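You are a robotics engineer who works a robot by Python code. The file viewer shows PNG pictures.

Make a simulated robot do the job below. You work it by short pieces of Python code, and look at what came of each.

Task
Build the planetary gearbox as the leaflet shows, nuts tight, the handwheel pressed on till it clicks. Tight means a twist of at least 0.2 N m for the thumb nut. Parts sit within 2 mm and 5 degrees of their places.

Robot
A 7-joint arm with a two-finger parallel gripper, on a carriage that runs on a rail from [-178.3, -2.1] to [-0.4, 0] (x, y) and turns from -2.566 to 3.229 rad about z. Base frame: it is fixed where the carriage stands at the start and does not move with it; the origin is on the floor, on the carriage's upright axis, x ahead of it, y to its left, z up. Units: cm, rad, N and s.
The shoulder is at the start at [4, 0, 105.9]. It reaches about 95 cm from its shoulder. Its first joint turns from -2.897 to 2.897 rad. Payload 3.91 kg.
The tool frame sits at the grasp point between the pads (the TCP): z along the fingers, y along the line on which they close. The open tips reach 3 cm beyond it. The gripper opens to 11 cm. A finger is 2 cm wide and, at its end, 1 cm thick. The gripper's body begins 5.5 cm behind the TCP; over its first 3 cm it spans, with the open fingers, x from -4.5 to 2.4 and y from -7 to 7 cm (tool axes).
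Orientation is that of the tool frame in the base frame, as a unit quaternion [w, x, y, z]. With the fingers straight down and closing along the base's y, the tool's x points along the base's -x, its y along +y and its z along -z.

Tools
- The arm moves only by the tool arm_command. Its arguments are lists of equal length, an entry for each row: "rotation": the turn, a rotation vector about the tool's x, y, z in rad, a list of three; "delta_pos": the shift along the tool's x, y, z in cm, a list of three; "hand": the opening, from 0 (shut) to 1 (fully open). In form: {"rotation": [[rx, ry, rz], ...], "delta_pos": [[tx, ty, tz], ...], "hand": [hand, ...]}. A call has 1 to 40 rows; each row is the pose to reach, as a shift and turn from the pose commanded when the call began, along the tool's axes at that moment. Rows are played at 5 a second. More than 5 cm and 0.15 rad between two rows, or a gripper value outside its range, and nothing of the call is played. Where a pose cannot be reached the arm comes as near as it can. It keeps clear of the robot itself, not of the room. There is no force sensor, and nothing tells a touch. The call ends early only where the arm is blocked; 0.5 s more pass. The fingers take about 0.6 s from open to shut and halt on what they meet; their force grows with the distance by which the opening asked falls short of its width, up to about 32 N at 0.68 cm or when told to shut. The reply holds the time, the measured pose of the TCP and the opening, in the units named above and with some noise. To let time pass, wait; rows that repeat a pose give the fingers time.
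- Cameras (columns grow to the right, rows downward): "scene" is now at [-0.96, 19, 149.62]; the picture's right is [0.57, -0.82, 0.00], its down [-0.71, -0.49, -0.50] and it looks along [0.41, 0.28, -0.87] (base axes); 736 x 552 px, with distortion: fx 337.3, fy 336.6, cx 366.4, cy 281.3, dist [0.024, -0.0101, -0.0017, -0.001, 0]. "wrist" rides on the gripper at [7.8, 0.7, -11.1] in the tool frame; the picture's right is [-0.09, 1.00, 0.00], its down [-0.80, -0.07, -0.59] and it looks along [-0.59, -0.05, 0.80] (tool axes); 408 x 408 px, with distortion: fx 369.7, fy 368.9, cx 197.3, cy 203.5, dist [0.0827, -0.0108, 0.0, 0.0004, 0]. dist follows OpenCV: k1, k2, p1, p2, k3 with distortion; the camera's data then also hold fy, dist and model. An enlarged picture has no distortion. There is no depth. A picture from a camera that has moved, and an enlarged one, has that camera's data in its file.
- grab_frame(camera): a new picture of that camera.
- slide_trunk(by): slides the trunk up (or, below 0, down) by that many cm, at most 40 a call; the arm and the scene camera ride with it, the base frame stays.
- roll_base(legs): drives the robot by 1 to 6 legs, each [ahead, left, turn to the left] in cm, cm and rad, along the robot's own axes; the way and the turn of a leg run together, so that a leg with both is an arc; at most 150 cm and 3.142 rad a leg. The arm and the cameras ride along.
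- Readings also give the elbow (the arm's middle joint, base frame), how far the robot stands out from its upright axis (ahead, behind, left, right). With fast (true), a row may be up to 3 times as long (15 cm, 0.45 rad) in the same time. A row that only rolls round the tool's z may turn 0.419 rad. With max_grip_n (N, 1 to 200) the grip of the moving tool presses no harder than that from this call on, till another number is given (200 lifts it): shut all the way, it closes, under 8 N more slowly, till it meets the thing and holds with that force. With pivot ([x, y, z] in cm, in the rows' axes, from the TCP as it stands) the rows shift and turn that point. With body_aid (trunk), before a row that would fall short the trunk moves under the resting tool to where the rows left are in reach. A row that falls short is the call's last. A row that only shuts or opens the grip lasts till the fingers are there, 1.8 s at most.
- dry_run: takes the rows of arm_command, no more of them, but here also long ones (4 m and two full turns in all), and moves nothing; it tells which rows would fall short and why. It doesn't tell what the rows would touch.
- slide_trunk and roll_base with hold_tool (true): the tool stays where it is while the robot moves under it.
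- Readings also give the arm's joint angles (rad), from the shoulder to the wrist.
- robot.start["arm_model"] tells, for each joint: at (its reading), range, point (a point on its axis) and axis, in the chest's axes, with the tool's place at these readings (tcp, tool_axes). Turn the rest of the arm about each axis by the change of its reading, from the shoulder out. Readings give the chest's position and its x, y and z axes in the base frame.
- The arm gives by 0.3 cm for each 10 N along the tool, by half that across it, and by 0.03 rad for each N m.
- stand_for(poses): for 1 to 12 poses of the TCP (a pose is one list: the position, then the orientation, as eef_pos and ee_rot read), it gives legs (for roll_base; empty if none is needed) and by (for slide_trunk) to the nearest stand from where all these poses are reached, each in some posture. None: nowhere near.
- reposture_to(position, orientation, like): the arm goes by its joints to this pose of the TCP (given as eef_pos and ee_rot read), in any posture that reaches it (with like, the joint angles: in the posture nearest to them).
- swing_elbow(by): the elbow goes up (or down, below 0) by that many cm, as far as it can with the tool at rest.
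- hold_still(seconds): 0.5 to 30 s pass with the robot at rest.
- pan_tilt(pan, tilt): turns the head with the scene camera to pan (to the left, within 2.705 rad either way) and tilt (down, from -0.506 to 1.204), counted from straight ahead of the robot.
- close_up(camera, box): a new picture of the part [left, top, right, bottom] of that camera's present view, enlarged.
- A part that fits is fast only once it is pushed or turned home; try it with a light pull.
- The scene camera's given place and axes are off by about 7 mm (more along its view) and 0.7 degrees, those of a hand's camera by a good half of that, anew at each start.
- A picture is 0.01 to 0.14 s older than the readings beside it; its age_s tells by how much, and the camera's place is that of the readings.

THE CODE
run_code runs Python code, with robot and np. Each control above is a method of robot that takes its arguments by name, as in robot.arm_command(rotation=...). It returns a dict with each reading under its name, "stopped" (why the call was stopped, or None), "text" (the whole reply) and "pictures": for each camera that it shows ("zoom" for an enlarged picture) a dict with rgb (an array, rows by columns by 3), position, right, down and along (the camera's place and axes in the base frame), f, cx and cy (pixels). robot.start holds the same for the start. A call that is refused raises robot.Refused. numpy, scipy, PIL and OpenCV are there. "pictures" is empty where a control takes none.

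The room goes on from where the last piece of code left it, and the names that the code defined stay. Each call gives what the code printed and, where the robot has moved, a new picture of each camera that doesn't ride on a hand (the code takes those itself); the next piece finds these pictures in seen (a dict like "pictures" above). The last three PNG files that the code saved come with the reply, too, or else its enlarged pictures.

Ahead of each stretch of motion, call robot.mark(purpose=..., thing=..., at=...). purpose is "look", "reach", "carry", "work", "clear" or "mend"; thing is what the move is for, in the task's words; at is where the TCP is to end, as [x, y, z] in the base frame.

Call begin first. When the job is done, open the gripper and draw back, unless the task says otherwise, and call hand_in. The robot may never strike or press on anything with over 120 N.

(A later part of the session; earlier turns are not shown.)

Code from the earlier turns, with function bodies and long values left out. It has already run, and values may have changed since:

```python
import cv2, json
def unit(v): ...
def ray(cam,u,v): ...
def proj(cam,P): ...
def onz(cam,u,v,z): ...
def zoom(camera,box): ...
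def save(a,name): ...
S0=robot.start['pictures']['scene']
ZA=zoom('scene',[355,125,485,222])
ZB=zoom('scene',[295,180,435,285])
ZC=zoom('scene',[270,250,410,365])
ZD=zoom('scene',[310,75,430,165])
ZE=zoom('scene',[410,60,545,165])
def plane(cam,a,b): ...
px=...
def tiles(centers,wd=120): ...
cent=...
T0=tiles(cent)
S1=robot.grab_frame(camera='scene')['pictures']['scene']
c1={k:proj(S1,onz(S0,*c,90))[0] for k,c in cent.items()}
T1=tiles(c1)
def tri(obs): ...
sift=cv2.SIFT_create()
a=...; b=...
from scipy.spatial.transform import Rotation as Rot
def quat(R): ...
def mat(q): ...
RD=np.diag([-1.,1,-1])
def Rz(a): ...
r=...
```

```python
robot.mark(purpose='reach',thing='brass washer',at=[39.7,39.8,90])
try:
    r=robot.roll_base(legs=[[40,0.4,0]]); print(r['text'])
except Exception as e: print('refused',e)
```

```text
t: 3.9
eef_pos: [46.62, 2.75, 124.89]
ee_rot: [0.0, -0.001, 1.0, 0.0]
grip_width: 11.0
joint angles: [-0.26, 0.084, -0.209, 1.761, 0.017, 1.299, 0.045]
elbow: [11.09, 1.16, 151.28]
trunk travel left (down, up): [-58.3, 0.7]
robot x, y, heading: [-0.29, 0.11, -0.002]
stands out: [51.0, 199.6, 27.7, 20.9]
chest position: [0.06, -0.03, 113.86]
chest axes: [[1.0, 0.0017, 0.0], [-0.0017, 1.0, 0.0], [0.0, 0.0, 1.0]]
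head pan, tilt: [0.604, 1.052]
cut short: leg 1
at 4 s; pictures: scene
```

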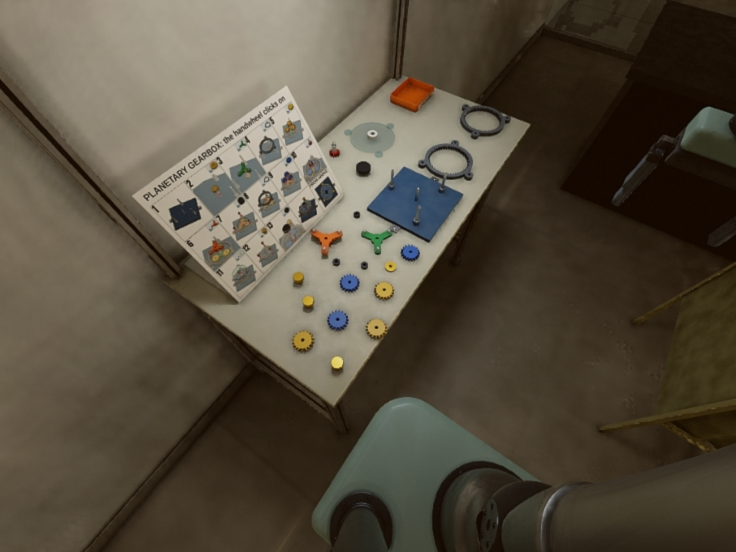

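```python
AM=robot.start['arm_model']; Q0=np.array(AM['at']); PT=np.array(AM['point']); AX=np.array([unit(a) for a in AM['axis']]); RNG=np.array(AM['range'])
def fk(q,full=False):
    R=np.eye(3); t=np.zeros(3); pts=[];axs=[]
    for i in range(7):
        pts.append(R@PT[i]+t); axs.append(R@AX[i])
        Ri=Rot.from_rotvec(AX[i]*(q[i]-Q0[i])).as_matrix()
        t=t+R@(PT[i]-Ri@PT[i]); R=R@Ri
    p=R@np.array(AM['tcp'])+t; Rt=R@np.array(AM['tool_axes']).T
    return (p,Rt,np.array(pts),np.array(axs)) if full else (p,Rt)
p,Rt,pts,axs=fk(np.zeros(7),True); print(p.round(2),Rt.round(3),pts.round(2),axs.round(3),sep='\n')
for q4 in (0.035,0.1,0.2,0.3,0.4,0.5,0.6,0.8):
    pts=fk(np.array([0,0,0,q4,0,0,0]),True)[2]; print(q4,np.linalg.norm(pts[5]-pts[1]).round(2))
def ori(az,t,up=True):
    # fingers point down, tilted by t toward azimuth az; up: hand camera on the upper (far) side
    h=np.array([np.cos(az),np.sin(az),0]); k=np.array([0,0,1.])
    zt=np.sin(t)*h-np.cos(t)*k; xt=(np.cos(t)*h+np.sin(t)*k)*(1 if up else -1)
    return np.c_[xt,np.cross(zt,xt),zt]
CP=np.array([46.5,2.7,124.87]); CR=RD.copy()
def rel(p,R): return (CR.T@(np.asarray(p)-CP)).tolist(), Rot.from_matrix(CR.T@R).as_rotvec().tolist()
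def dry(poses,hand=1.0):
    rr=[rel(*q) for q in poses]
    return robot.dry_run(delta_pos=[a for a,b in rr],rotation=[b for a,b in rr],hand=[hand]*len(rr))['text']
for x in (72,74,75,76,77,78,79):
    print(x,dry([([x,0,93.4],RD)]).replace('\n',' | '))
```

```text
[ 4.  -0.  94.5]
[[ 1.  0.  0.]
 [-0.  1. -0.]
 [-0.  0.  1.]]
[[  4.     0.   -16.  ]
 [  4.     0.     0.  ]
 [  4.    -0.    11.4 ]
 [  7.78  -0.    38.  ]
 [  4.01   0.    49.52]
 [  4.    -0.    74.  ]
 [  4.    -0.    81.  ]]
[[ 0.  0. -1.]
 [ 0.  1.  0.]
 [-0. -0.  1.]
 [ 0.  1.  0.]
 [-0. -0.  1.]
 [-0.  1.  0.]
 [ 0. -0.  1.]]
0.035 74.12
0.1 74.28
0.2 74.38
0.3 74.3
0.4 74.03
0.5 73.57
0.6 72.93
0.8 71.11
72 every row is in reach
74 every row is in reach
75 every row is in reach
76 every row is in reach
77 every row is in reach
78 every row is in reach
79 would fall short: row 1 (row 1: the arm is stretched; short by 0.7 cm and 0.0 rad; no clear posture reaches the last pose from here; it does with the tool turned by [0.367, -0.367, 0.0] rad about the base axes; with body_aid the robot looks for a place from which the rows are in reach)
at 4 s; pictures: scene
```

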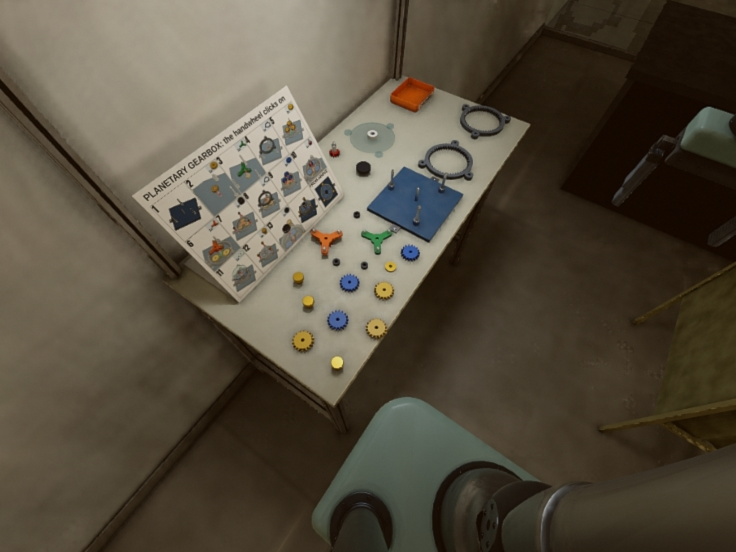

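```python
def ortho(cams,x0,x1,y0,y1,z,s=20):
    xs=np.arange(x0,x1,1/s); ys=np.arange(y1,y0,-1/s)
    X,Y=np.meshgrid(xs,ys); P=np.c_[X.ravel(),Y.ravel(),np.full(X.size,z)]
    acc=np.zeros(X.shape+(3,)); wt=np.zeros(X.shape+(1,))
    for c in cams:
        uv=proj(c,P).astype(np.float32); mx=uv[:,0].reshape(X.shape); my=uv[:,1].reshape(X.shape)
        h,w_=c['rgb'].shape[:2]
        m=((mx>1)&(mx<w_-2)&(my>1)&(my<h-2))[...,None]*(c['f']/2000.)**4
        acc+=cv2.remap(c['rgb'],mx,my,cv2.INTER_CUBIC)*m; wt+=m
    return acc/np.maximum(wt,1e-9)
def grid(im,x0,x1,y0,y1,s,step=5,col=(255,255,255)):
    im=np.ascontiguousarray(np.clip(im,0,255).astype(np.uint8))
    for x in np.arange(np.ceil(x0/step)*step,x1,step):
        for y in np.arange(np.ceil(y0/step)*step,y1,step):
            cv2.drawMarker(im,(int(round((x-x0)*s)),int(round((y1-y)*s))),col,cv2.MARKER_CROSS,6,1)
        cv2.putText(im,f'{x:g}',(int((x-x0)*s)-8,12),0,0.4,col,1)
    for y in np.arange(np.ceil(y0/step)*step,y1,step): cv2.putText(im,f'{y:g}',(0,int((y1-y)*s)+4),0,0.4,col,1)
    return im
im=ortho(list(T0.values())+[S0,ZA,ZB,ZC,ZD,ZE],2,118,27,85,86.5,14)
im=grid(im*1.5,2,118,27,85,14)
for rr in (78,90,100): cv2.circle(im,(int(-2*14),int(85*14)),rr*14,(255,0,0),1)
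save(im,'map.png')
g=zoom('scene',[590,80,736,260]); save(g['rgb']*2.2,'g.png')
```

```text
at 4 s; pictures: map.png, g.png
```

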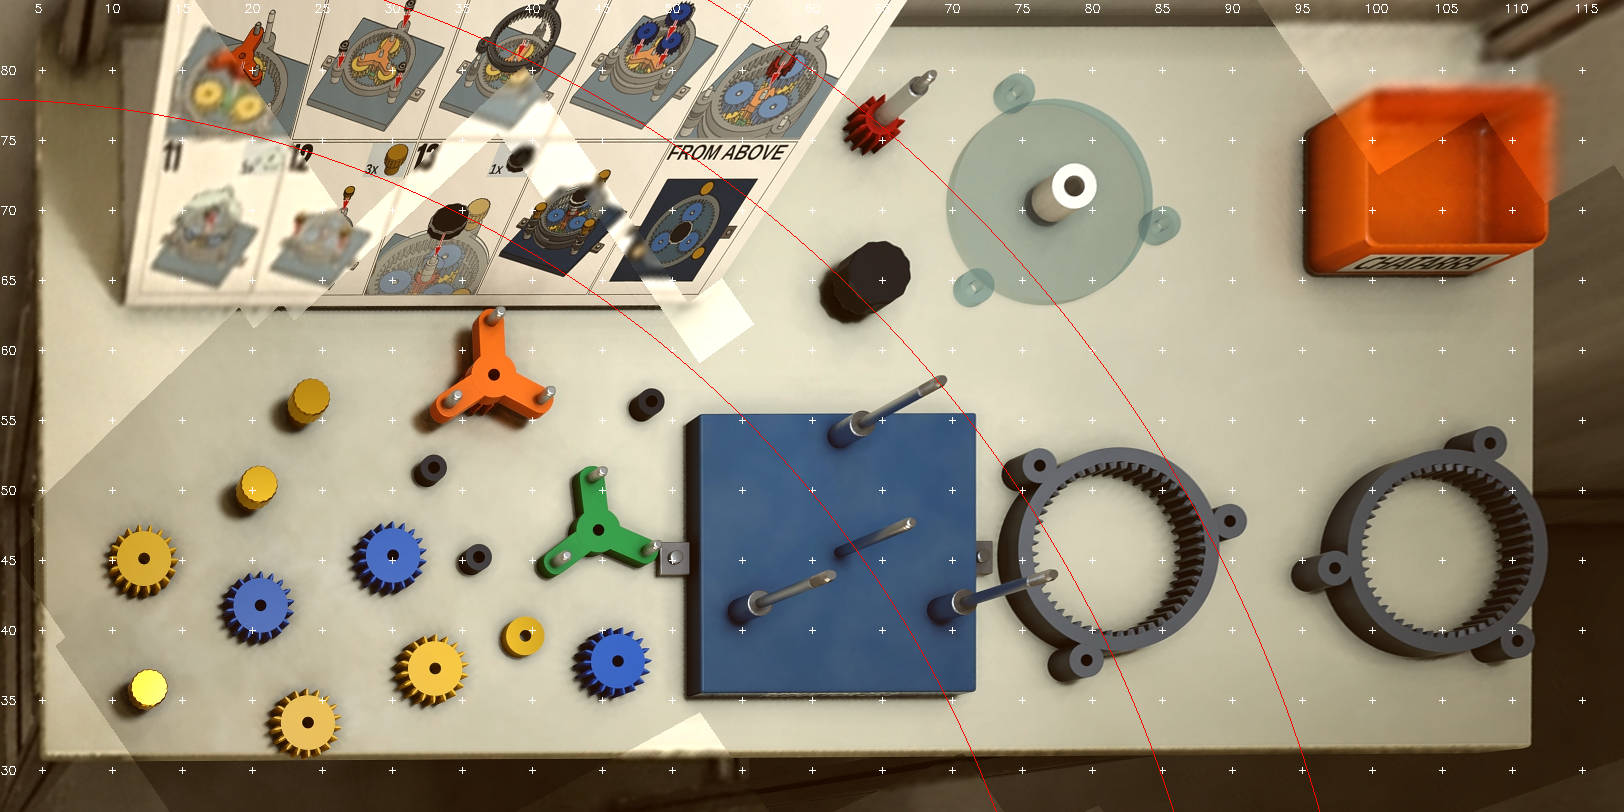

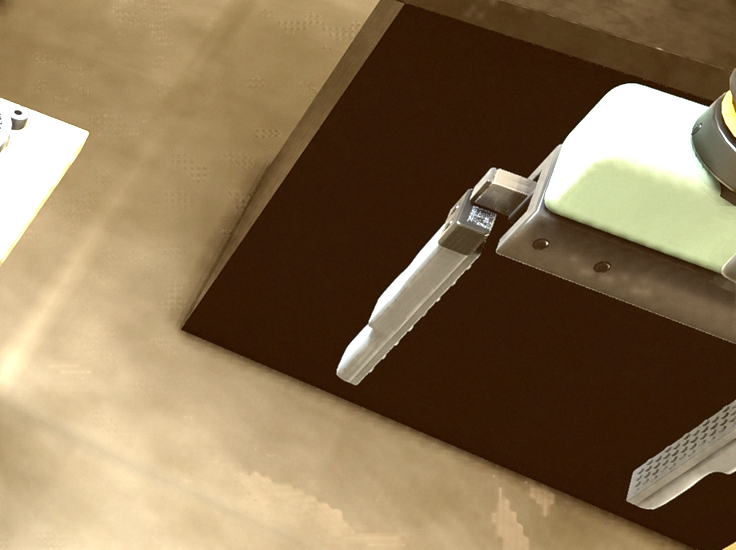

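```python
def drawpoly(im,cam,P,col=(255,0,0),closed=True,sc=1,th=1):
    uv=((proj(cam,P)+0.5)*sc-0.5); cv2.polylines(im,[np.round(uv*16).astype(np.int32)],closed,col,th,cv2.LINE_AA,4)
def u8(a): return np.ascontiguousarray(np.clip(a,0,255).astype(np.uint8))
def big(cam,sc=1.5,gain=1.0): return u8(cv2.resize(cam['rgb'].astype(np.float32)*gain,None,fx=sc,fy=sc,interpolation=cv2.INTER_CUBIC))
g=zoom('scene',[600,100,736,220]); im=big(g,1.8,2.2)
for y in (5.5,6.5):
    drawpoly(im,g,CP+np.array([[-1,y,3],[1,y,3],[1,y,-5.5],[-1,y,-5.5]])@CR.T,sc=1.8)
save(im,'g.png')
w1=zoom('wrist',[290,90,408,260]); w2=zoom('wrist',[0,120,118,290])
ims=[]
for q,s in ((w2,-1),(w1,1)):
    im=big(q,1.6,1.6)
    Pc=np.array(q['position']); 
    for y in (5.5,6.5): drawpoly(im,q,CP+np.array([[-1,s*y,3],[1,s*y,3],[1,s*y,-3],[-1,s*y,-3]])@CR.T,sc=1.6)
    ims.append(im)
save(np.hstack(ims),'w.png'); print(w1['position'],w1['f'],w1['rgb'].shape)
```

```text
[ 38.79   3.46 135.98] 894.6 (408, 408, 3)
at 4 s; pictures: g.png, w.png
```

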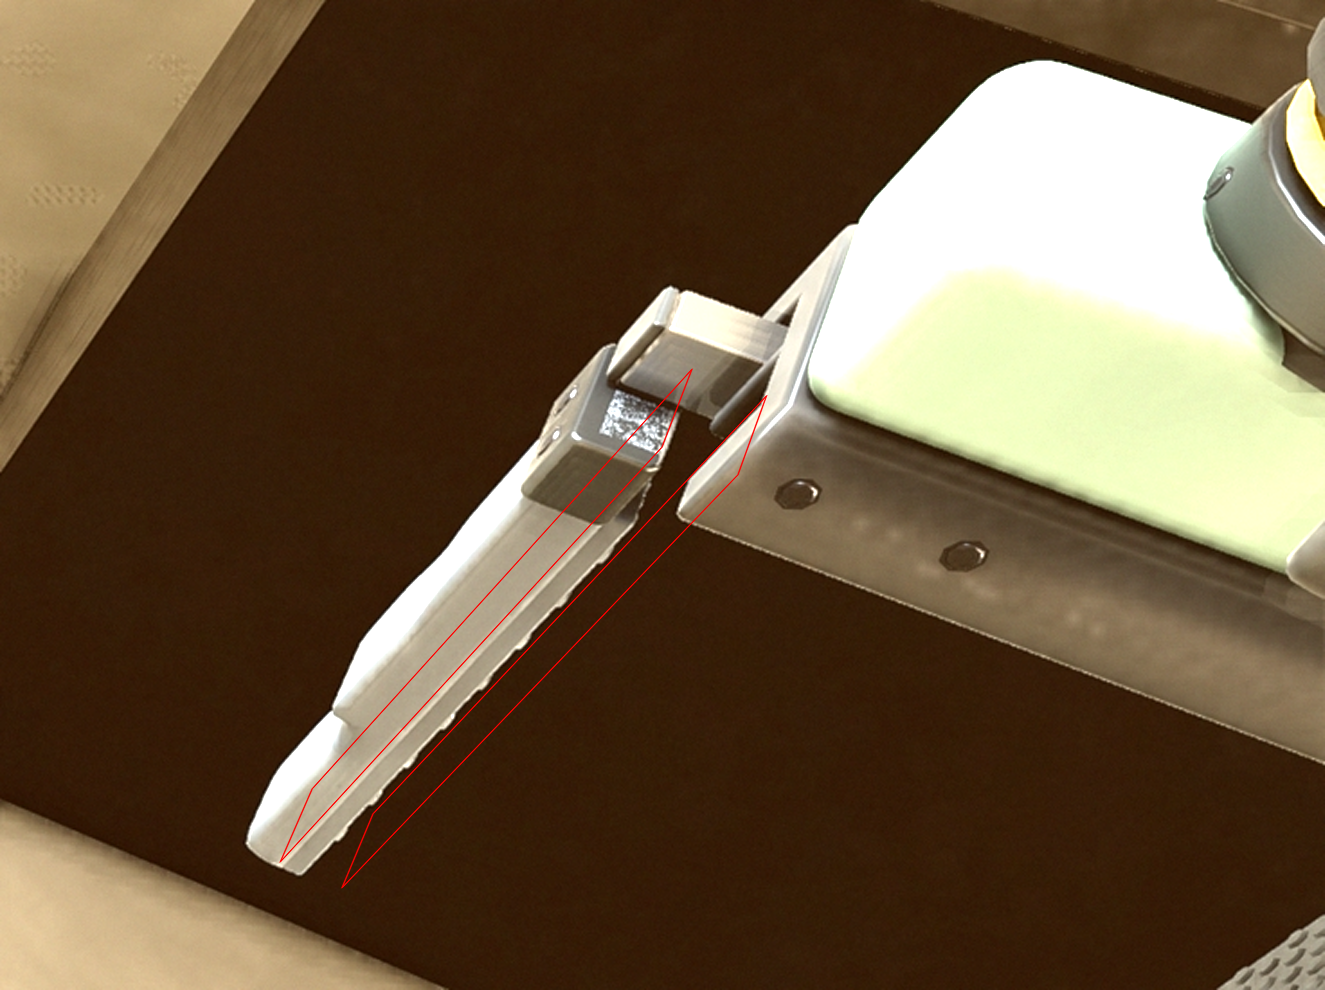

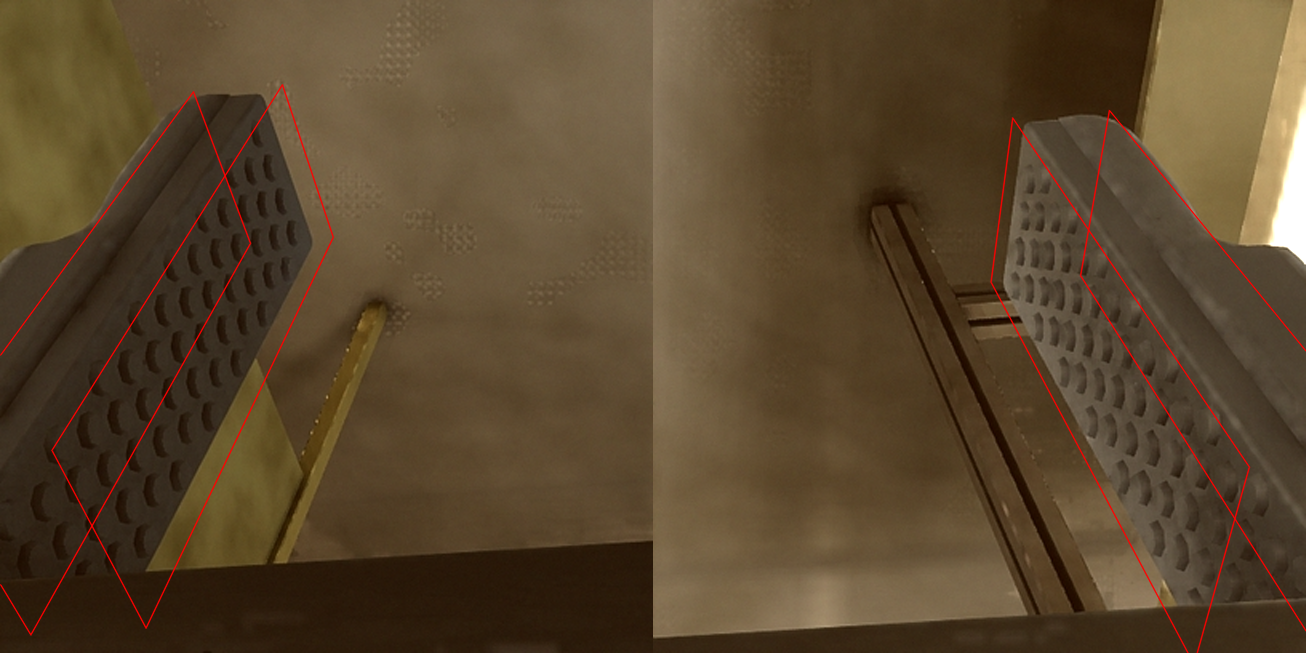

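```python
import time
t0=time.time()
rs=[robot.grab_frame(camera='wrist') for i in range(12)]
print(time.time()-t0, rs[0].keys())
Pw=np.array([r['pictures']['wrist']['position'] for r in rs]); Aw=np.array([r['pictures']['wrist']['along'] for r in rs])
print(Pw.mean(0),Pw.std(0),Aw.std(0))
rs=[robot.grab_frame(camera='scene') for i in range(6)]
Pw=np.array([r['pictures']['scene']['position'] for r in rs]); Aw=np.array([r['pictures']['scene']['along'] for r in rs])
print(Pw.mean(0),Pw.std(0),Aw.mean(0),Aw.std(0))
from scipy.optimize import least_squares
BASE=dict(yaw=0.5,z=113.85,xy=np.zeros(2))
def fkw(q,full=False):
    Rb=Rz(BASE['yaw']); o=np.r_[BASE['xy'],BASE['z']]
    p,Rt,pts,axs=fk(q,True)
    return (Rb@p+o,Rb@Rt,pts@Rb.T+o) if full else (Rb@p+o,Rb@Rt)
def ik(p,R,q0,wreg=0.02,qref=None):
    qref=q0 if qref is None else qref
    def f(q):
        pp,RR=fkw(q); return np.r_[pp-p,20*Rot.from_matrix(RR@R.T).as_rotvec(),wreg*(q-qref)]
    s=least_squares(f,np.clip(q0,RNG[:,0]+1e-3,RNG[:,1]-1e-3),bounds=(RNG[:,0],RNG[:,1]))
    return s.x,np.linalg.norm(s.fun[:6])
d2r=np.pi/180
for sg in (1,-1):
  for p,az,t in (([38,37,100],45,22),([60.5,44.5,92],35,22),([61.8,47.5,92],90,25),([64,44,92],-30,30),([78.5,36,88],60,50),([12,44,88],80,22)):
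    q,e=ik(np.array(p,float),ori(az*d2r,t*d2r),np.array([0,0.8,sg*1.0,1.3,sg*2.1,-1.2,0]))
    print(sg,p,az,t,q.round(2),round(e,3),fkw(q,True)[2][3].round(0))
```

```text
5.145293712615967 dict_keys(['stopped', 'text', 'taken', 'pictures'])
[ 38.79   3.46 135.98] [7.10542736e-15 4.44089210e-16 0.00000000e+00] [0.00000000e+00 1.38777878e-17 2.22044605e-16]
[ -0.89  19.   157.56] [0.00000000e+00 0.00000000e+00 2.84217094e-14] [ 0.4076  0.2826 -0.8683] [0. 0. 0.]
1 [38, 37, 100] 45 22 [ 0.2   0.48  0.58  2.15  2.19 -0.31  0.87] 0.0 [ 22.  10. 146.]
1 [60.5, 44.5, 92] 35 22 [ 0.25  1.11  0.71  1.3   2.1  -0.68  0.67] 0.0 [ 37.  13. 128.]
1 [61.8, 47.5, 92] 90 25 [ 0.36  1.42  1.15  0.96  2.22 -0.96 -0.66] 0.0 [ 40.  11. 118.]
1 [64, 44, 92] -30 30 [-0.03  1.25  0.51  0.89  2.02 -1.14  1.75] 0.0 [ 34.  22. 123.]
1 [78.5, 36, 88] 60 50 [ 0.58  1.66  1.32  0.78  2.21 -0.55 -0.69] 0.0 [ 41.   3. 109.]
1 [12, 44, 88] 80 22 [ 0.18  1.36  1.25  2.34  1.09 -1.1   1.41] 0.0 [ 38.  17. 121.]
-1 [38, 37, 100] 45 22 [-0.65  0.44 -0.41  2.15 -2.42 -0.25 -0.65] 0.0 [ 13.  19. 147.]
-1 [60.5, 44.5, 92] 35 22 [-0.52  1.1  -0.68  1.3  -2.17 -0.65 -0.56] 0.0 [ 24.  31. 128.]
-1 [61.8, 47.5, 92] 90 25 [-0.28  1.2  -0.49  0.96 -2.13 -0.99 -1.5 ] 0.0 [ 31.  26. 125.]
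-1 [64, 44, 92] -30 30 [-0.65  1.49 -1.24  0.89 -2.29 -1.04  0.99] 0.0 [ 22.  35. 116.]
-1 [78.5, 36, 88] 60 50 [ 0.    1.43 -0.55  0.78 -1.44 -0.82 -1.66] 0.0 [ 38.  18. 116.]
-1 [12, 44, 88] 80 22 [-1.81  1.13 -1.09  2.34 -1.1  -0.88 -1.61] 0.0 [-18.  30. 129.]
at 4 s; pictures: none, as the robot has not moved
```

```python
robot.mark(purpose='reach',thing='brass washer',at=[39.0,39.0,89])
r=robot.roll_base(legs=[[0,0,0.5]]); print(r['text'])
S2=robot.grab_frame(camera='scene')['pictures']['scene']; print({k:v for k,v in S2.items() if k!='rgb'})
qa=np.array(r['joint angles'])
p1=np.array([38.,36,108]); R1=ori(42*d2r,22*d2r)
for q3 in (0.9,1.2):
    qb,e=ik(p1,R1,np.array([0.4,0.8,q3,2.0,1.7,-0.8,0.8]),wreg=np.array([.01,.01,1,.01,.01,.01,.01]))
    print(qb.round(2),e,fkw(qb,True)[2][3].round(0))
    for s in np.linspace(0,1,6): 
        p,R=fkw(qa+(qb-qa)*s); print('  ',p.round(1),R[:,2].round(2))
```

```text
t: 5.5
eef_pos: [39.37, 24.87, 124.81]
ee_rot: [0.0, -0.252, 0.968, 0.0]
grip_width: 11.0
joint angles: [-0.26, 0.084, -0.209, 1.761, 0.016, 1.299, 0.047]
elbow: [9.3, 6.2, 151.53]
trunk travel left (down, up): [-58.3, 0.7]
robot x, y, heading: [0.41, 0.05, 0.511]
stands out: [51.0, 180.9, 105.4, 20.9]
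chest position: [0.04, -0.02, 113.86]
chest axes: [[0.8733, 0.4871, 0.0001], [-0.4871, 0.8733, -0.0002], [-0.0002, 0.0001, 1.0]]
head pan, tilt: [0.604, 1.052]
{'position': array([-10.02,  16.14, 157.55]), 'right': array([ 8.972e-01, -4.417e-01,  2.000e-04]), 'down': array([-0.3835, -0.7791, -0.4959]), 'along': array([ 0.2192,  0.4448, -0.8684]), 'f': 337.3, 'cx': 366.4, 'cy': 281.3, 'fy': 336.6, 'dist': array([ 0.024 , -0.0101, -0.0017, -0.001 ,  0.    ]), 'model': 'radial', 'age_s': 0.051}
[ 0.49  0.36  0.9   2.12  2.45 -0.5   0.66] 1.3339073335794821e-05 [ 19.   5. 149.]
   [ 39.5  24.7 124.9] [ 0. -0. -1.]
   [ 38.8  37.  122.4] [-0.01  0.47 -0.88]
   [ 40.7  44.4 122.3] [ 0.13  0.74 -0.66]
   [ 44.2  45.4 120.3] [ 0.37  0.74 -0.56]
   [ 44.5  41.5 114.5] [ 0.49  0.52 -0.7 ]
   [ 38.  36. 108.] [ 0.28  0.25 -0.93]
[ 0.7   0.51  1.2   2.12  2.16 -0.64  0.89] 6.42044220261841e-06 [ 24.   1. 146.]
   [ 39.5  24.7 124.9] [ 0. -0. -1.]
   [ 39.3  37.1 120.6] [-0.    0.44 -0.9 ]
   [ 40.9  44.7 119. ] [ 0.12  0.7  -0.7 ]
   [ 43.8  46.  116.7] [ 0.34  0.71 -0.61]
   [ 43.9  42.2 112.2] [ 0.45  0.52 -0.73]
   [ 38.  36. 108.] [ 0.28  0.25 -0.93]
at 6 s; pictures: scene
```

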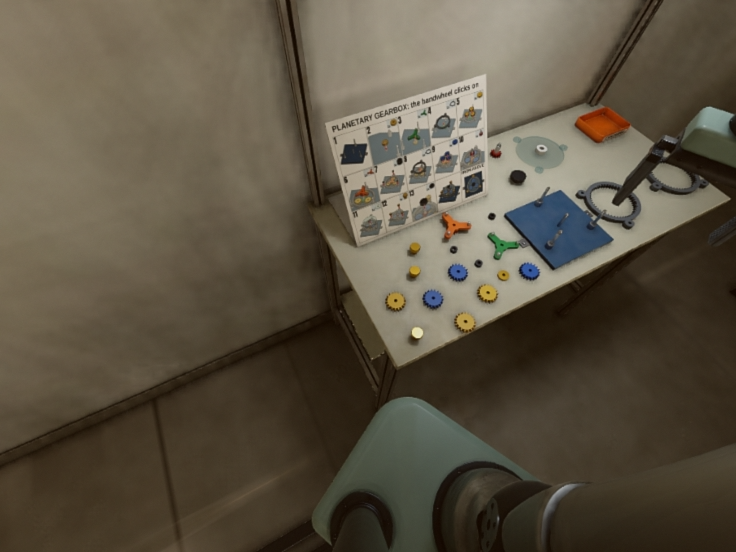

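```python
import pickle
LAST={'r':r}; SH=[]
def mosaic(camera,box,k):
    # enlarged mosaic (k times) of box in the camera's present view
    c=robot.grab_frame(camera=camera)['pictures'][camera]
    Hh,Ww=c['rgb'].shape[:2]; tw,th=Ww/k,Hh/k
    x0,y0,x1,y1=max(box[0],0),max(box[1],0),min(box[2],Ww),min(box[3],Hh)
    nx=max(1,int(np.ceil((x1-x0-tw*.08)/(tw*.92)-1e-6))); ny=max(1,int(np.ceil((y1-y0-th*.08)/(th*.92)-1e-6)))
    xs=np.linspace(x0,x1-tw,nx) if nx>1 else [np.clip((x0+x1-tw)/2,0,Ww-tw)]; ys=np.linspace(y0,y1-th,ny) if ny>1 else [np.clip((y0+y1-th)/2,0,Hh-th)]
    zs=[zoom(camera,[x,y,x+tw,y+th]) for y in ys for x in xs]
    if len(zs)==1: out=dict(zs[0])
    else:
        F=c['f']*k
        lo=np.min([[-q['cx']/q['f'],-q['cy']/q['f']] for q in zs],0); hi=np.max([[(Ww-1-q['cx'])/q['f'],(Hh-1-q['cy'])/q['f']] for q in zs],0)
        Wd,Hd=((hi-lo)*F).astype(int); cx,cy=-lo*F
        acc=np.zeros((Hd,Wd,3),np.float32); wt=np.zeros((Hd,Wd),np.float32)
        wx=np.minimum(np.arange(Ww),np.arange(Ww)[::-1])-1.; wy=np.minimum(np.arange(Hh),np.arange(Hh)[::-1])-1.
        wm=(np.clip(np.minimum(wx[None],wy[:,None]),0,15)).astype(np.float32)
        for q in zs:
            s=F/q['f']; M=np.array([[s,0,cx-s*q['cx']],[0,s,cy-s*q['cy']]])
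            m=cv2.warpAffine(wm,M,(Wd,Hd)); acc+=cv2.warpAffine(q['rgb'].astype(np.float32),M,(Wd,Hd),flags=cv2.INTER_CUBIC,borderMode=cv2.BORDER_REPLICATE)*m[...,None]; wt+=m
        out=dict(zs[0]); out.update(rgb=u8(acc/np.maximum(wt,1e-6)[...,None]),f=F,cx=cx,cy=cy)
    rr=LAST['r']; out.update(name=camera,eef=np.array(rr['eef_pos']),quat=np.array(rr['ee_rot']),q=np.array(rr['joint angles']),grip=rr['grip_width'],cp=CP.copy(),cr=CR.copy())
    SH.append(out); out['id']=len(SH)-1
    return out
BASE['yaw']=0.5088
CR=Rz(0.5088)@RD; CP=np.array([39.37,24.87,124.85])
W0=mosaic('wrist',[0,0,408,280],3)
SM0=mosaic('scene',[380,120,720,350],6)
qb,e=ik(p1,R1,np.array([0.4,0.8,1.2,2.0,1.7,-0.8,0.8]),wreg=np.array([.01,.01,1,.01,.01,.01,.01]))
r=robot.reposture_to(position=p1.tolist(),orientation=quat(R1),like=qb.tolist()); LAST['r']=r; print(r['text'])
CP=p1.copy(); CR=R1.copy()
W1=mosaic('wrist',[0,0,408,280],3)
save(cv2.resize(W0['rgb'],None,fx=.7,fy=.7,interpolation=cv2.INTER_AREA),'a.png'); save(W1['rgb'],'b.png')
```

```text
t: 8.9
eef_pos: [37.96, 35.98, 107.94]
ee_rot: [-0.067, 0.917, 0.352, 0.177]
grip_width: 11.0
joint angles: [0.696, 0.497, 1.185, 2.122, 2.166, -0.627, 0.89]
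elbow: [23.43, 1.47, 146.54]
trunk travel left (down, up): [-58.3, 0.7]
robot x, y, heading: [0.41, 0.05, 0.511]
stands out: [55.4, 180.9, 105.6, 20.9]
chest position: [0.06, -0.04, 113.89]
chest axes: [[0.873, 0.4878, 0.0], [-0.4878, 0.873, 0.0001], [0.0, -0.0001, 1.0]]
head pan, tilt: [0.604, 1.052]
at 9 s; pictures: scene, a.png, b.png
```

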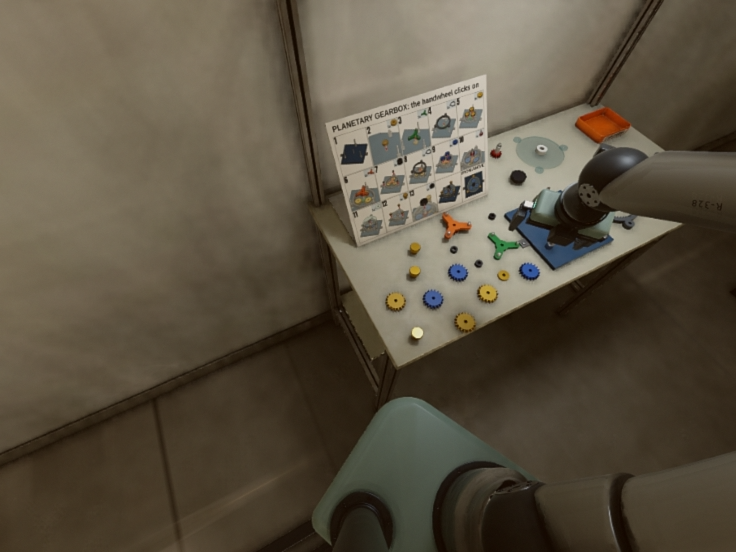

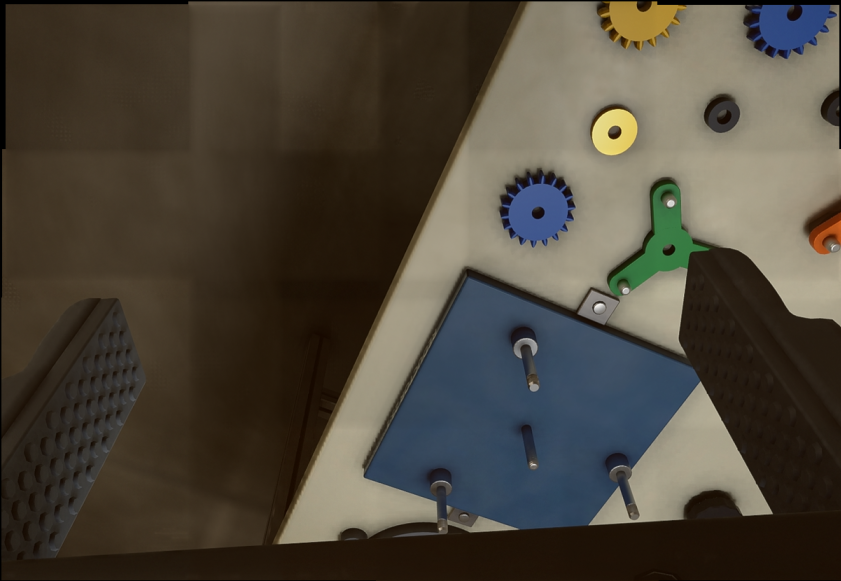

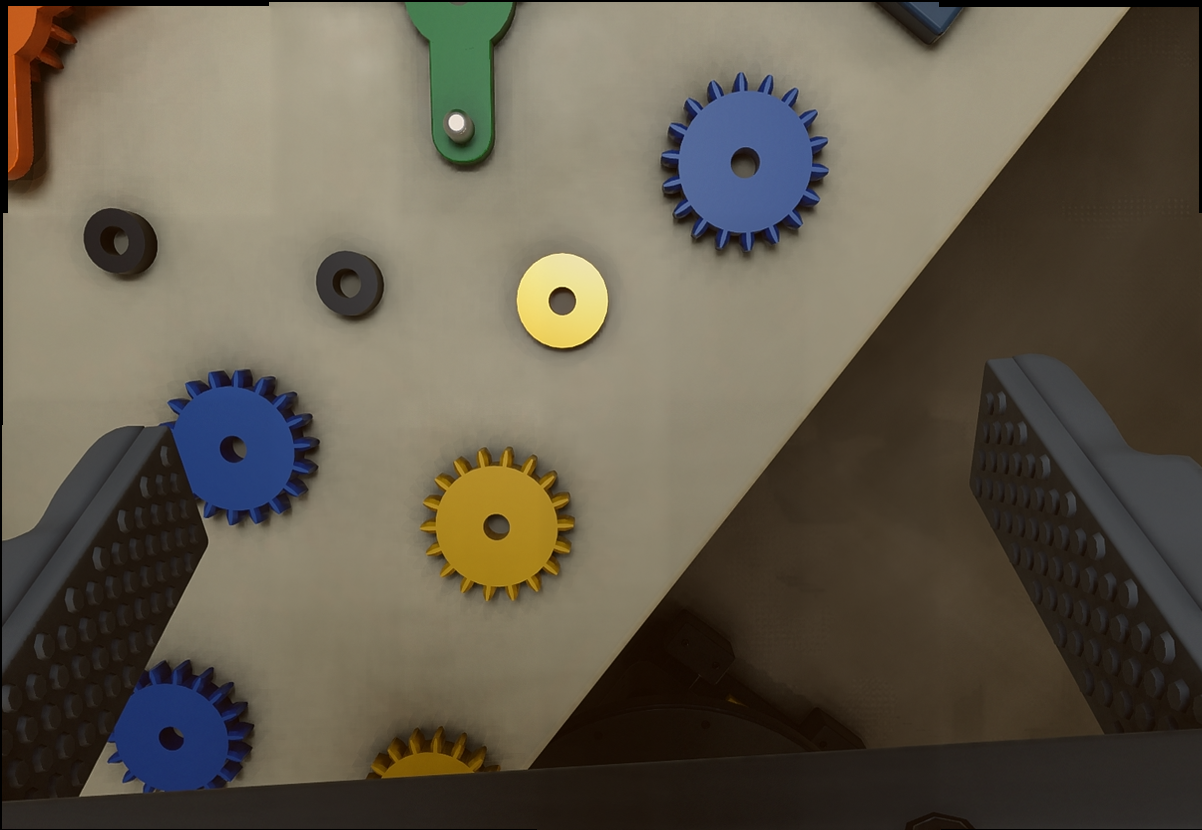

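```python
from scipy.ndimage import gaussian_filter1d
def samp(cam,P):
    uv=proj(cam,P.reshape(-1,3)).astype(np.float32); sh=P.shape[:-1]
    if '_f' not in cam: cam['_f']=cam['rgb'].astype(np.float32)
    mx=uv[:,0].reshape(sh); my=uv[:,1].reshape(sh); h,w_=cam['rgb'].shape[:2]
    return cv2.remap(cam['_f'],mx,my,cv2.INTER_CUBIC),(mx>4)&(mx<w_-5)&(my>4)&(my<h-5)
def pxsize(cam,C): return float((np.asarray(C)-cam['position'])@cam['along'])/cam['f']
def circ(C,r,n=72,R=np.eye(3)):
    a=np.linspace(0,2*np.pi,n,endpoint=False); return np.asarray(C)+np.c_[r*np.cos(a),r*np.sin(a),0*a]@R.T
def edgepts(cam,P,N,search,side=0,frac=0.35,minm=2.0):
    # along N from P: strongest edge (side 0), or first edge seen from outside (+1) or inside (-1)
    ps=pxsize(cam,P.mean(0))/2; s=np.arange(-search-4*ps,search+4*ps,ps)
    v,ok=samp(cam,P[:,None]+s[None,:,None]*N[:,None])
    g=np.linalg.norm(gaussian_filter1d(np.sqrt(np.maximum(v,0)+6)*16,1.8,axis=1,order=1),axis=2)*2
    out=np.full(len(P),np.nan)
    for i in range(len(P)):
        if not ok[i].all(): continue
        gi=g[i]; pk=np.where((gi[1:-1]>gi[:-2])&(gi[1:-1]>=gi[2:]))[0]+1; pk=pk[(pk>2)&(pk<len(s)-3)]
        if len(pk)==0 or gi[pk].max()<minm: continue
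        if side==0: j=pk[np.argmax(gi[pk])]
        else:
            pk=pk[gi[pk]>=max(frac*gi[pk].max(),minm)]; j=pk[-1] if side>0 else pk[0]
        out[i]=s[j]+ps*0.5*(gi[j-1]-gi[j+1])/(gi[j-1]-2*gi[j]+gi[j+1])
    return out
def fitcirc(cam,C,r,search=0.12,side=0,arcs=None,fixr=False,it=3,frac=0.35,n=90):
    C=np.array(C,float); a=np.linspace(0,2*np.pi,n,endpoint=False) if arcs is None else np.concatenate([np.linspace(a0,a1,max(6,int(n*(a1-a0)/360)))*d2r for a0,a1 in arcs])
    N=np.c_[np.cos(a),np.sin(a),0*a]; ps=pxsize(cam,C); rng=np.random.default_rng(0)
    for k in range(it):
        d=edgepts(cam,C+r*N,N,search if k==0 else max(search/(1+k),3*ps),side,frac); m=np.isfinite(d)
        if m.sum()<8: return None
        E=(C+(r+d[m,None])*N[m])[:,:2]
        f=lambda x:np.linalg.norm(E-x[:2],axis=1)-(r if fixr else x[2])
        A=np.c_[N[m,:2],np.zeros(m.sum()) if fixr else np.ones(m.sum())]; best=(-1,None)
        for _ in range(120):
            ii=rng.choice(m.sum(),3,replace=False); x=np.linalg.lstsq(A[ii],d[m][ii],rcond=None)[0]
            sc=(np.abs(A@x-d[m])<1.0*ps).sum()
            if sc>best[0] and np.abs(x).max()<1.5*search: best=(sc,x)
        x0=np.r_[C[:2],r]+(best[1] if best[1] is not None else 0)
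        s=least_squares(f,x0,loss='cauchy',f_scale=0.5*ps); C[:2]=s.x[:2]; r=r if fixr else s.x[2]
    inl=np.abs(f(s.x))<1.2*ps
    return dict(C=C,r=r,inl=inl.sum()/len(a),E=np.c_[E,np.full(len(E),C[2])],uv=proj(cam,C)[0])
def patch(cam,C,half,n=200,gain=1.0,fits=(),curves=()):
    s=(np.arange(n)-(n-1)/2)*2*half/n; X,Y=np.meshgrid(s,-s)
    v,ok=samp(cam,np.stack([X+C[0],Y+C[1],0*X+C[2]],-1)); im=u8(255*(np.maximum(v,0)*gain/255)**0.75)
    def top(P):
        o=np.array(cam['position']); Q=o+(P-o)*((C[2]-o[2])/(P[:,2:]-o[2])); return np.c_[(Q[:,0]-C[0]),-(Q[:,1]-C[1])]*n/2/half+(n-1)/2
    for F in fits:
        if F is None: continue
        for p in top(circ(F['C'],F['r'],36)): cv2.circle(im,tuple(np.round(p*16).astype(int)),12,(255,0,255),-1,cv2.LINE_AA,4)
    for P in curves:
        for p in top(np.atleast_2d(P)): cv2.circle(im,tuple(np.round(p*16).astype(int)),12,(0,255,255),-1,cv2.LINE_AA,4)
    return im
def sheet(ims,name,cols=8):
    h,w_=ims[0].shape[:2]; ims=list(ims)+[np.zeros_like(ims[0])]*(-len(ims)%cols if len(ims)>cols else 0)
    save(np.vstack([np.hstack(ims[i:i+cols]) for i in range(0,len(ims),cols)]),name)
# two-view check with the wrist pictures
for k,a,b in (('washer',(614.5,132),(562,300)),('b3',(538,212.5),(745,162)),('s3',(722,115),(347,283)),('gpin',(670.5,202.5),(456,123))):
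    print(k,tri([(W0,a[0]/.7,a[1]/.7),(W1,*b)]))
```

```text
washer (array([39.93077677, 39.30562265, 86.10632885]), [[0.1, -0.2], [0.3, -0.1]])
b3 (array([46.25142558, 37.36670469, 86.67482572]), [[0.3, -0.5], [0.7, -0.5]])
s3 (array([36.35769205, 44.84902894, 86.00225057]), [[0.6, -0.3], [0.9, -0.2]])
gpin (array([42.00174323, 44.5449178 , 87.43186461]), [[0.0, -0.1], [0.2, -0.1]])
at 9 s; pictures: none, as the robot has not moved
```

```python
def findc(cam,C,radii,half=1.0):
    st=max(pxsize(cam,C),0.012); R=max(radii)+3*st; n=int((half+R)/st); s=np.arange(-n,n+1)*st; X,Y=np.meshgrid(s,s)
    v,ok=samp(cam,np.stack([X+C[0],Y+C[1],0*X+C[2]],-1)); v=cv2.GaussianBlur(np.sqrt(np.maximum(v,0)+6),(0,0),1.0)
    if not ok[n,n]: return None
    gx=cv2.Sobel(v,cv2.CV_32F,1,0); gy=cv2.Sobel(v,cv2.CV_32F,0,1); m=cv2.erode(ok.astype(np.uint8),np.ones((5,5)))
    a=(gx*gx-gy*gy).sum(2); b=(2*gx*gy).sum(2); e=(gx*gx+gy*gy).sum(2); wgt=m/(e+0.25*np.percentile(e[m>0],97)+1e-6)
    k=int(R/st); t=np.arange(-k,k+1)*st; U,V=np.meshgrid(t,t); rr=np.hypot(U,V); th=np.arctan2(V,U)
    T=sum(np.exp(-((rr-r)/(1.5*st+0.02*r))**2/2)/r for r in radii)
    sc=cv2.matchTemplate((a*wgt).astype(np.float32),(T*np.cos(2*th)).astype(np.float32),cv2.TM_CCORR)+cv2.matchTemplate((b*wgt).astype(np.float32),(T*np.sin(2*th)).astype(np.float32),cv2.TM_CCORR)
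    j,i=np.unravel_index(sc.argmax(),sc.shape); return np.array([C[0]+s[i+k],C[1]+s[j+k],C[2]])
# name: position, radii for finding (first one is fitted)
LM=dict(washer=([39.7,39.4,86.1],[.41,1.4]),b3=([46.2,37.6,86.6],[.41,2.0]),y3=([33.2,37.1,86.6],[.41,2.0]),b2=([30.1,45.2,86.6],[.41,2.0]),b1=([20.7,41.6,86.6],[.41,2.]),y1=([12.3,45,86.6],[.41,2.]),y2=([24,33.3,86.6],[.41,2.]),
 s3=([36.3,45,86.3],[.41,.95]),s2=([33.0,51.5,86.3],[.41,.95]),s1=([48.6,56.3,86.3],[.41,.95]),green=([44.9,47.1,86.2],[.41,1.5]),orange=([36.5,57.3,88],[.41,1.5]),
 r1a=([76.0,51.6,86.8],[.4,1.2]),r1b=([79.3,37.7,86.8],[.4,1.2]),r1c=([89.5,47.6,86.8],[.4,1.2]),r2a=([97,44.3,86.8],[.4,1.2]),r2b=([108,53.2,86.8],[.4,1.2]),r2c=([110,39.1,86.8],[.4,1.2]),
 lid=([77.4,70.9,87.5],[1.55,.7]),colA=([54.7,41.3,88.1],[.9]),colB=([69,41.2,88.1],[.9]),colC=([61.8,53.7,88.1],[.9]))
for k,T in (('T0',T0),('T1',T1)):
    for q in T.values(): q['name']='scene'; q['grp']=k
SM0['grp']='SM0'; W0['grp']='W0'; W1['grp']='W1'
OBS=[]; ims=[]
def inside(cam,P,m=10):
    uv=proj(cam,P); h,w_=cam['rgb'].shape[:2]; return ((uv[:,0]>m)&(uv[:,0]<w_-m)&(uv[:,1]>m)&(uv[:,1]<h-m)).all()
skip={'W0':['b2','y3','r1a','r1b','r1c','r2a','r2b','r2c','lid','s1','s2','orange'],'W1':['green','y2','orange']}
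for k,(P,radii) in LM.items():
    for grp,cams in (('T0',T0.values()),('T1',T1.values()),('SM0',[SM0]),('W0',[W0]),('W1',[W1])):
        cs=[c for c in cams if inside(c,circ(P,1.3))]
        if not cs or k in skip.get(grp,[]): continue
        c=cs[0]; C=findc(c,np.array(P),radii,1.2)
        F=fitcirc(c,C,radii[0],0.1,side=1 if radii[0]<.5 else 0) if C is not None else None
        if F is None: continue
        OBS.append(dict(lm=k,cam=c,uv=F['uv'],r=F['r'],inl=F['inl']))
        im=patch(c,F['C'],max(1.3,radii[0]*1.3),100,1.3,[F]); cv2.putText(im,f"{len(OBS)-1} {k} {grp}",(1,10),0,.33,(255,255,255)); ims.append(im)
sheet(ims,'a.png',13)
```

```text
at 9 s; pictures: a.png
```

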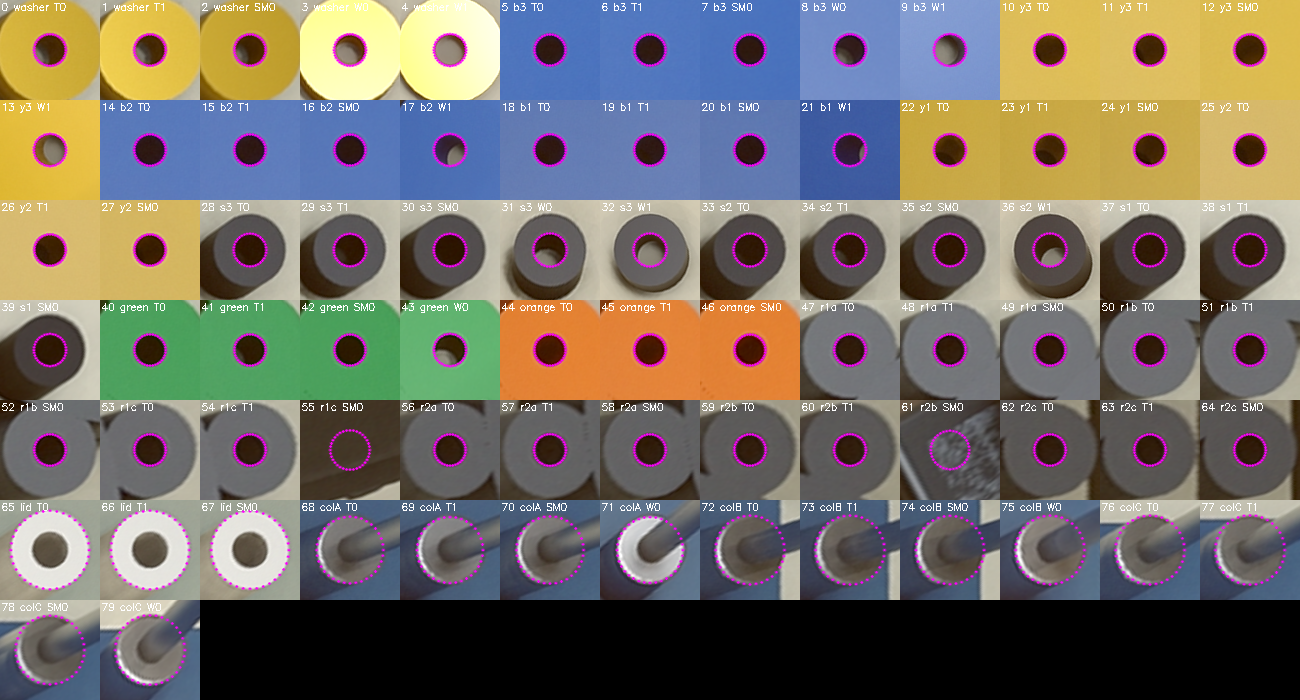

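```python
OBS=[o for i,o in enumerate(OBS) if i not in (55,61)]
CAL=dict(scene=np.zeros(6),wrist=np.zeros(6)); GN={}
def corr(cam,cal=None,gn=None):
    cal=CAL[cam['name']] if cal is None else cal
    if gn is None: gn=GN.get(cam.get('grp'),np.zeros(6))
    Rc=np.array([cam['right'],cam['down'],cam['along']]).T; U,_,Vt=np.linalg.svd(Rc); Rc=U@Vt
    p=np.array(cam['position'])+Rc@cal[:3]+gn[:3]; R=Rot.from_rotvec(gn[3:]).as_matrix()@Rc@Rot.from_rotvec(cal[3:]).as_matrix()
    if '_f' not in cam: cam['_f']=cam['rgb'].astype(np.float32)
    o=dict(cam); o.update(position=p,right=R[:,0],down=R[:,1],along=R[:,2],raw=cam); return o
ZG={'b1':'pl','b2':'pl','b3':'pl','y1':'pl','y2':'pl','y3':'pl','s1':'sp','s2':'sp','s3':'sp','r1a':'rg','r1b':'rg','r1c':'rg','r2a':'rg','r2b':'rg','r2c':'rg','colA':'col','colB':'col','colC':'col'}
LP={k:np.array(v[0],float) for k,v in LM.items()}
HE_p=np.array([7.83,0.71,-11.09]); HE_R=np.array([[-0.0875,0.9961,0.001],[-0.8009,-0.0697,-0.5948],[-0.5925,-0.0529,0.8039]]).T
EXTRA=[]
def BA(verbose=True):
    lms=sorted({o['lm'] for o in OBS}); grps=sorted({o['cam']['grp'] for o in OBS}); gname={o['cam']['grp']:o['cam']['name'] for o in OBS}
    x0=np.r_[CAL['scene'],CAL['wrist'],np.concatenate([GN.get(g,np.zeros(6)) for g in grps]),np.concatenate([LP[k] for k in lms])]
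    ng=len(grps); li={k:i for i,k in enumerate(lms)}
    G={}
    for g in grps:
        oo=[o for o in OBS if o['cam']['grp']==g]; c=oo[0]['cam']; Rc=np.array([c['right'],c['down'],c['along']]).T; U,_,Vt=np.linalg.svd(Rc)
        G[g]=(np.array(c['position']),U@Vt,np.array([li[o['lm']] for o in oo]),np.array([[(o['uv'][0]-o['cam']['cx'])/o['cam']['f'],(o['uv'][1]-o['cam']['cy'])/o['cam']['f']] for o in oo]),np.array([o['cam']['f']/o.get('sig',1.2 if o['lm'][:3]=='col' else 0.3) for o in oo]))
    def f(x):
        cal=dict(scene=x[:6],wrist=x[6:12]); gn=x[12:12+6*ng].reshape(-1,6); P=x[12+6*ng:].reshape(-1,3); res=[]
        for i,g in enumerate(grps):
            p,Rc,idx,xy,wt=G[g]; c=cal[gname[g]]
            R=Rot.from_rotvec(gn[i,3:]).as_matrix()@Rc@Rot.from_rotvec(c[3:]).as_matrix(); q=(P[idx]-(p+Rc@c[:3]+gn[i,:3]))@R
            res.append(((q[:,:2]/q[:,2:]-xy)*wt[:,None]).ravel())
        nobs=sum(map(len,res))
        for i,g in enumerate(grps): res.append(gn[i]/(np.array([.04,.04,.04,.0003,.0003,.001]) if gname[g]=='scene' else np.array([.05,.05,.05,.0015,.0015,.0015])))
        res+= [x[:3]/.6,x[3:6]/.01,x[6:9]/.3,x[9:12]/.006]
        for zg in set(ZG.values()):
            zz=np.array([P[li[k],2] for k in lms if ZG.get(k)==zg]); 
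            if len(zz): res.append((zz-zz.mean())/0.01)
        for e in EXTRA: res.append(e(cal,{k:P[li[k]] for k in lms}))
        res.append((P-x0[12+6*ng:].reshape(-1,3)).ravel()/20)
        f.n=nobs; return np.concatenate(res)
    s=least_squares(f,x0,loss='soft_l1',f_scale=2.0,x_scale='jac'); x=s.x; sd=np.sqrt(np.diag(np.linalg.inv(s.jac.T@s.jac)))
    CAL['scene']=x[:6]; CAL['wrist']=x[6:12]
    for i,g in enumerate(grps): GN[g]=x[12+6*i:18+6*i]
    for i,k in enumerate(lms): LP[k]=x[12+6*ng+3*i:15+6*ng+3*i]
    print('rms',np.sqrt(np.mean(s.fun[:f.n]**2)).round(2),'max',np.abs(s.fun[:f.n]).max().round(1)); print('scene',x[:6].round(4),sd[:6].round(4)); print('wrist',x[6:12].round(4),sd[6:12].round(4))
    if verbose:
        for g in grps: print(g,GN[g].round(4))
        for i,k in enumerate(lms): print(k,LP[k].round(2),sd[12+6*ng+3*i:15+6*ng+3*i].round(2))
np.set_printoptions(suppress=True,linewidth=160)
BA()
```

```text
rms 0.26 max 1.0
scene [ 0.1173  0.4375 -0.1241  0.0016  0.0055 -0.009 ] [0.1068 0.1485 0.2458 0.001  0.0012 0.0021]
wrist [ 0.2107  0.2505  0.1361  0.0072 -0.0039 -0.0032] [0.1065 0.1613 0.254  0.0023 0.0025 0.0023]
SM0 [-0.0001  0.009   0.0001 -0.      0.0001 -0.    ]
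T0 [-0.009  -0.0082  0.0015  0.     -0.0001  0.0001]
T1 [ 0.0034 -0.0012 -0.002  -0.      0.     -0.    ]
W0 [ 0.008   0.0053 -0.0103 -0.     -0.     -0.0005]
W1 [ 0.0008 -0.0047  0.011   0.0003 -0.0003  0.0006]
b1 [20.58 41.13 86.39] [0.07 0.09 0.33]
b2 [30.05 44.77 86.39] [0.08 0.09 0.33]
b3 [46.28 37.34 86.39] [0.09 0.08 0.33]
colA [54.84 40.91 88.17] [0.16 0.11 0.35]
colB [69.2  41.09 88.17] [0.2  0.13 0.35]
colC [61.87 53.44 88.17] [0.19 0.15 0.35]
green [45.   46.83 86.09] [0.1  0.1  0.33]
lid [78.17 71.12 86.88] [0.32 0.25 0.4 ]
orange [36.53 57.04 87.45] [0.14 0.14 0.36]
r1a [76.47 51.52 86.46] [0.26 0.16 0.37]
r1b [80.04 37.62 86.46] [0.27 0.14 0.37]
r1c [90.28 47.66 86.46] [0.3  0.17 0.37]
r2a [97.96 44.35 86.46] [0.33 0.18 0.37]
r2b [109.1   53.39  86.46] [0.37 0.21 0.37]
r2c [111.35  39.23  86.46] [0.37 0.19 0.37]
s1 [48.7  56.05 86.14] [0.11 0.12 0.33]
s2 [33.06 51.17 86.14] [0.09 0.1  0.33]
s3 [36.35 44.8  86.14] [0.08 0.09 0.33]
washer [39.92 39.26 85.9 ] [0.08 0.08 0.33]
y1 [12.22 44.4  86.39] [0.08 0.1  0.33]
y2 [24.04 32.79 86.39] [0.07 0.07 0.33]
y3 [33.13 36.72 86.39] [0.07 0.07 0.33]
at 9 s; pictures: none, as the robot has not moved
```

```python
def best(cams,P,rad=2.5):
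    cs=[corr(c) for c in cams]; cs=[c for c in cs if inside(c,circ(P,rad))]; return cs[0]
def elev(cam,C,hw,z0,z1,s=80,gain=1.4,step=0.5):
    # picture rectified on the upright plane through C that faces the camera; ticks in cm
    h=unit(np.r_[(np.asarray(C)-cam['position'])[:2],0]); e=np.array([h[1],-h[0],0])
    U,Z=np.meshgrid(np.arange(-hw,hw,1/s),np.arange(z1,z0,-1/s))
    v,ok=samp(cam,np.array([C[0],C[1],0])+U[...,None]*e+Z[...,None]*np.array([0,0,1.])); im=u8(255*(np.maximum(v,0)*gain/255)**0.7)
    for zz in np.arange(np.ceil(z0/step)*step,z1,step):
        y=int(round((z1-zz)*s)); cv2.line(im,(0,y),(8,y),(255,0,255)); cv2.line(im,(im.shape[1]//2-2,y),(im.shape[1]//2+2,y),(255,0,255))
        if abs(zz-round(zz))<1e-6: cv2.putText(im,f'{zz:.0f}',(9,y+4),0,.4,(255,0,255))
    return im
def cyl(cam,C,r,side=0):
    # outer radius from the far arc, bottom height from the near arc
    az=np.degrees(np.arctan2(*(np.asarray(C)-cam['position'])[[1,0]])); d=unit(np.asarray(C)-cam['position']); tanv=np.hypot(*d[:2])/-d[2]
    a=np.linspace(az-80,az+80,40)*d2r; N=np.c_[np.cos(a),np.sin(a),0*a]; r=r+np.nanmedian(edgepts(cam,C+r*N,N,0.2,0))
    a=np.linspace(az+140,az+220,30)*d2r; N=np.c_[np.cos(a),np.sin(a),0*a]
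    dz=edgepts(cam,C+r*N-[0,0,1.0],np.tile([0,0,-1.],(30,1)),0.7,0)+1.0
    return round(r,3),np.nanpercentile(dz,[25,50,75]).round(2)
for k,r0 in (('washer',1.45),('s3',.95),('s2',.95),('s1',.95),('r1a',1.2),('r1b',1.2),('r2a',1.2)):
    for T in (T0.values(),[SM0]):
        print(k,cyl(best(T,LP[k],2),LP[k],r0),end=' ')
    print()
PC=(LP['colA']+LP['colB']+LP['colC'])/3; print(PC)
ims=[elev(best(T0.values(),PC+[0,0,1],3),PC,1.3,84,94.5,70)]+[elev(best(T0.values(),LP[k]+[0,0,1],2),LP[k],1.3,84,94.5,70) for k in ('colA','colC')]
cs=corr(T0['lid']); ims+=[elev(cs,onz(cs,*proj(T0['lid'],onz(S0,332,130,86.3))[0],86.6),2.2,84,94.5,70),elev(cs,onz(cs,*proj(T0['lid'],onz(S0,363,144,86.3))[0],87.6),2.6,84,94.5,70),elev(cs,LP['lid'],1.6,84,94.5,70)]
save(np.hstack(ims),'a.png')
```

```text
washer (np.float64(1.378), array([0.7 , 0.95, 0.97])) washer (np.float64(1.373), array([0.71, 0.75, 0.97])) 
s3 (np.float64(0.939), array([0.93, 0.94, 1.25])) s3 (np.float64(0.932), array([0.95, 0.96, 0.96])) 
s2 (np.float64(0.935), array([0.94, 1.2 , 1.24])) s2 (np.float64(0.935), array([0.93, 0.94, 0.95])) 
s1 (np.float64(0.925), array([0.94, 0.95, 0.95])) s1 (np.float64(0.925), array([0.94, 0.94, 0.94])) 
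r1a (np.float64(1.23), array([1.28, 1.28, 1.28])) r1a (np.float64(1.241), array([1.26, 1.26, 1.26])) 
r1b (np.float64(1.241), array([1.27, 1.27, 1.28])) r1b (np.float64(1.24), array([1.27, 1.27, 1.28])) 
r2a (np.float64(1.252), array([1.26, 1.26, 1.27])) r2a (np.float64(1.245), array([1.27, 1.27, 1.27])) 
[61.96864015 45.14923241 88.17367316]
at 9 s; pictures: a.png
```

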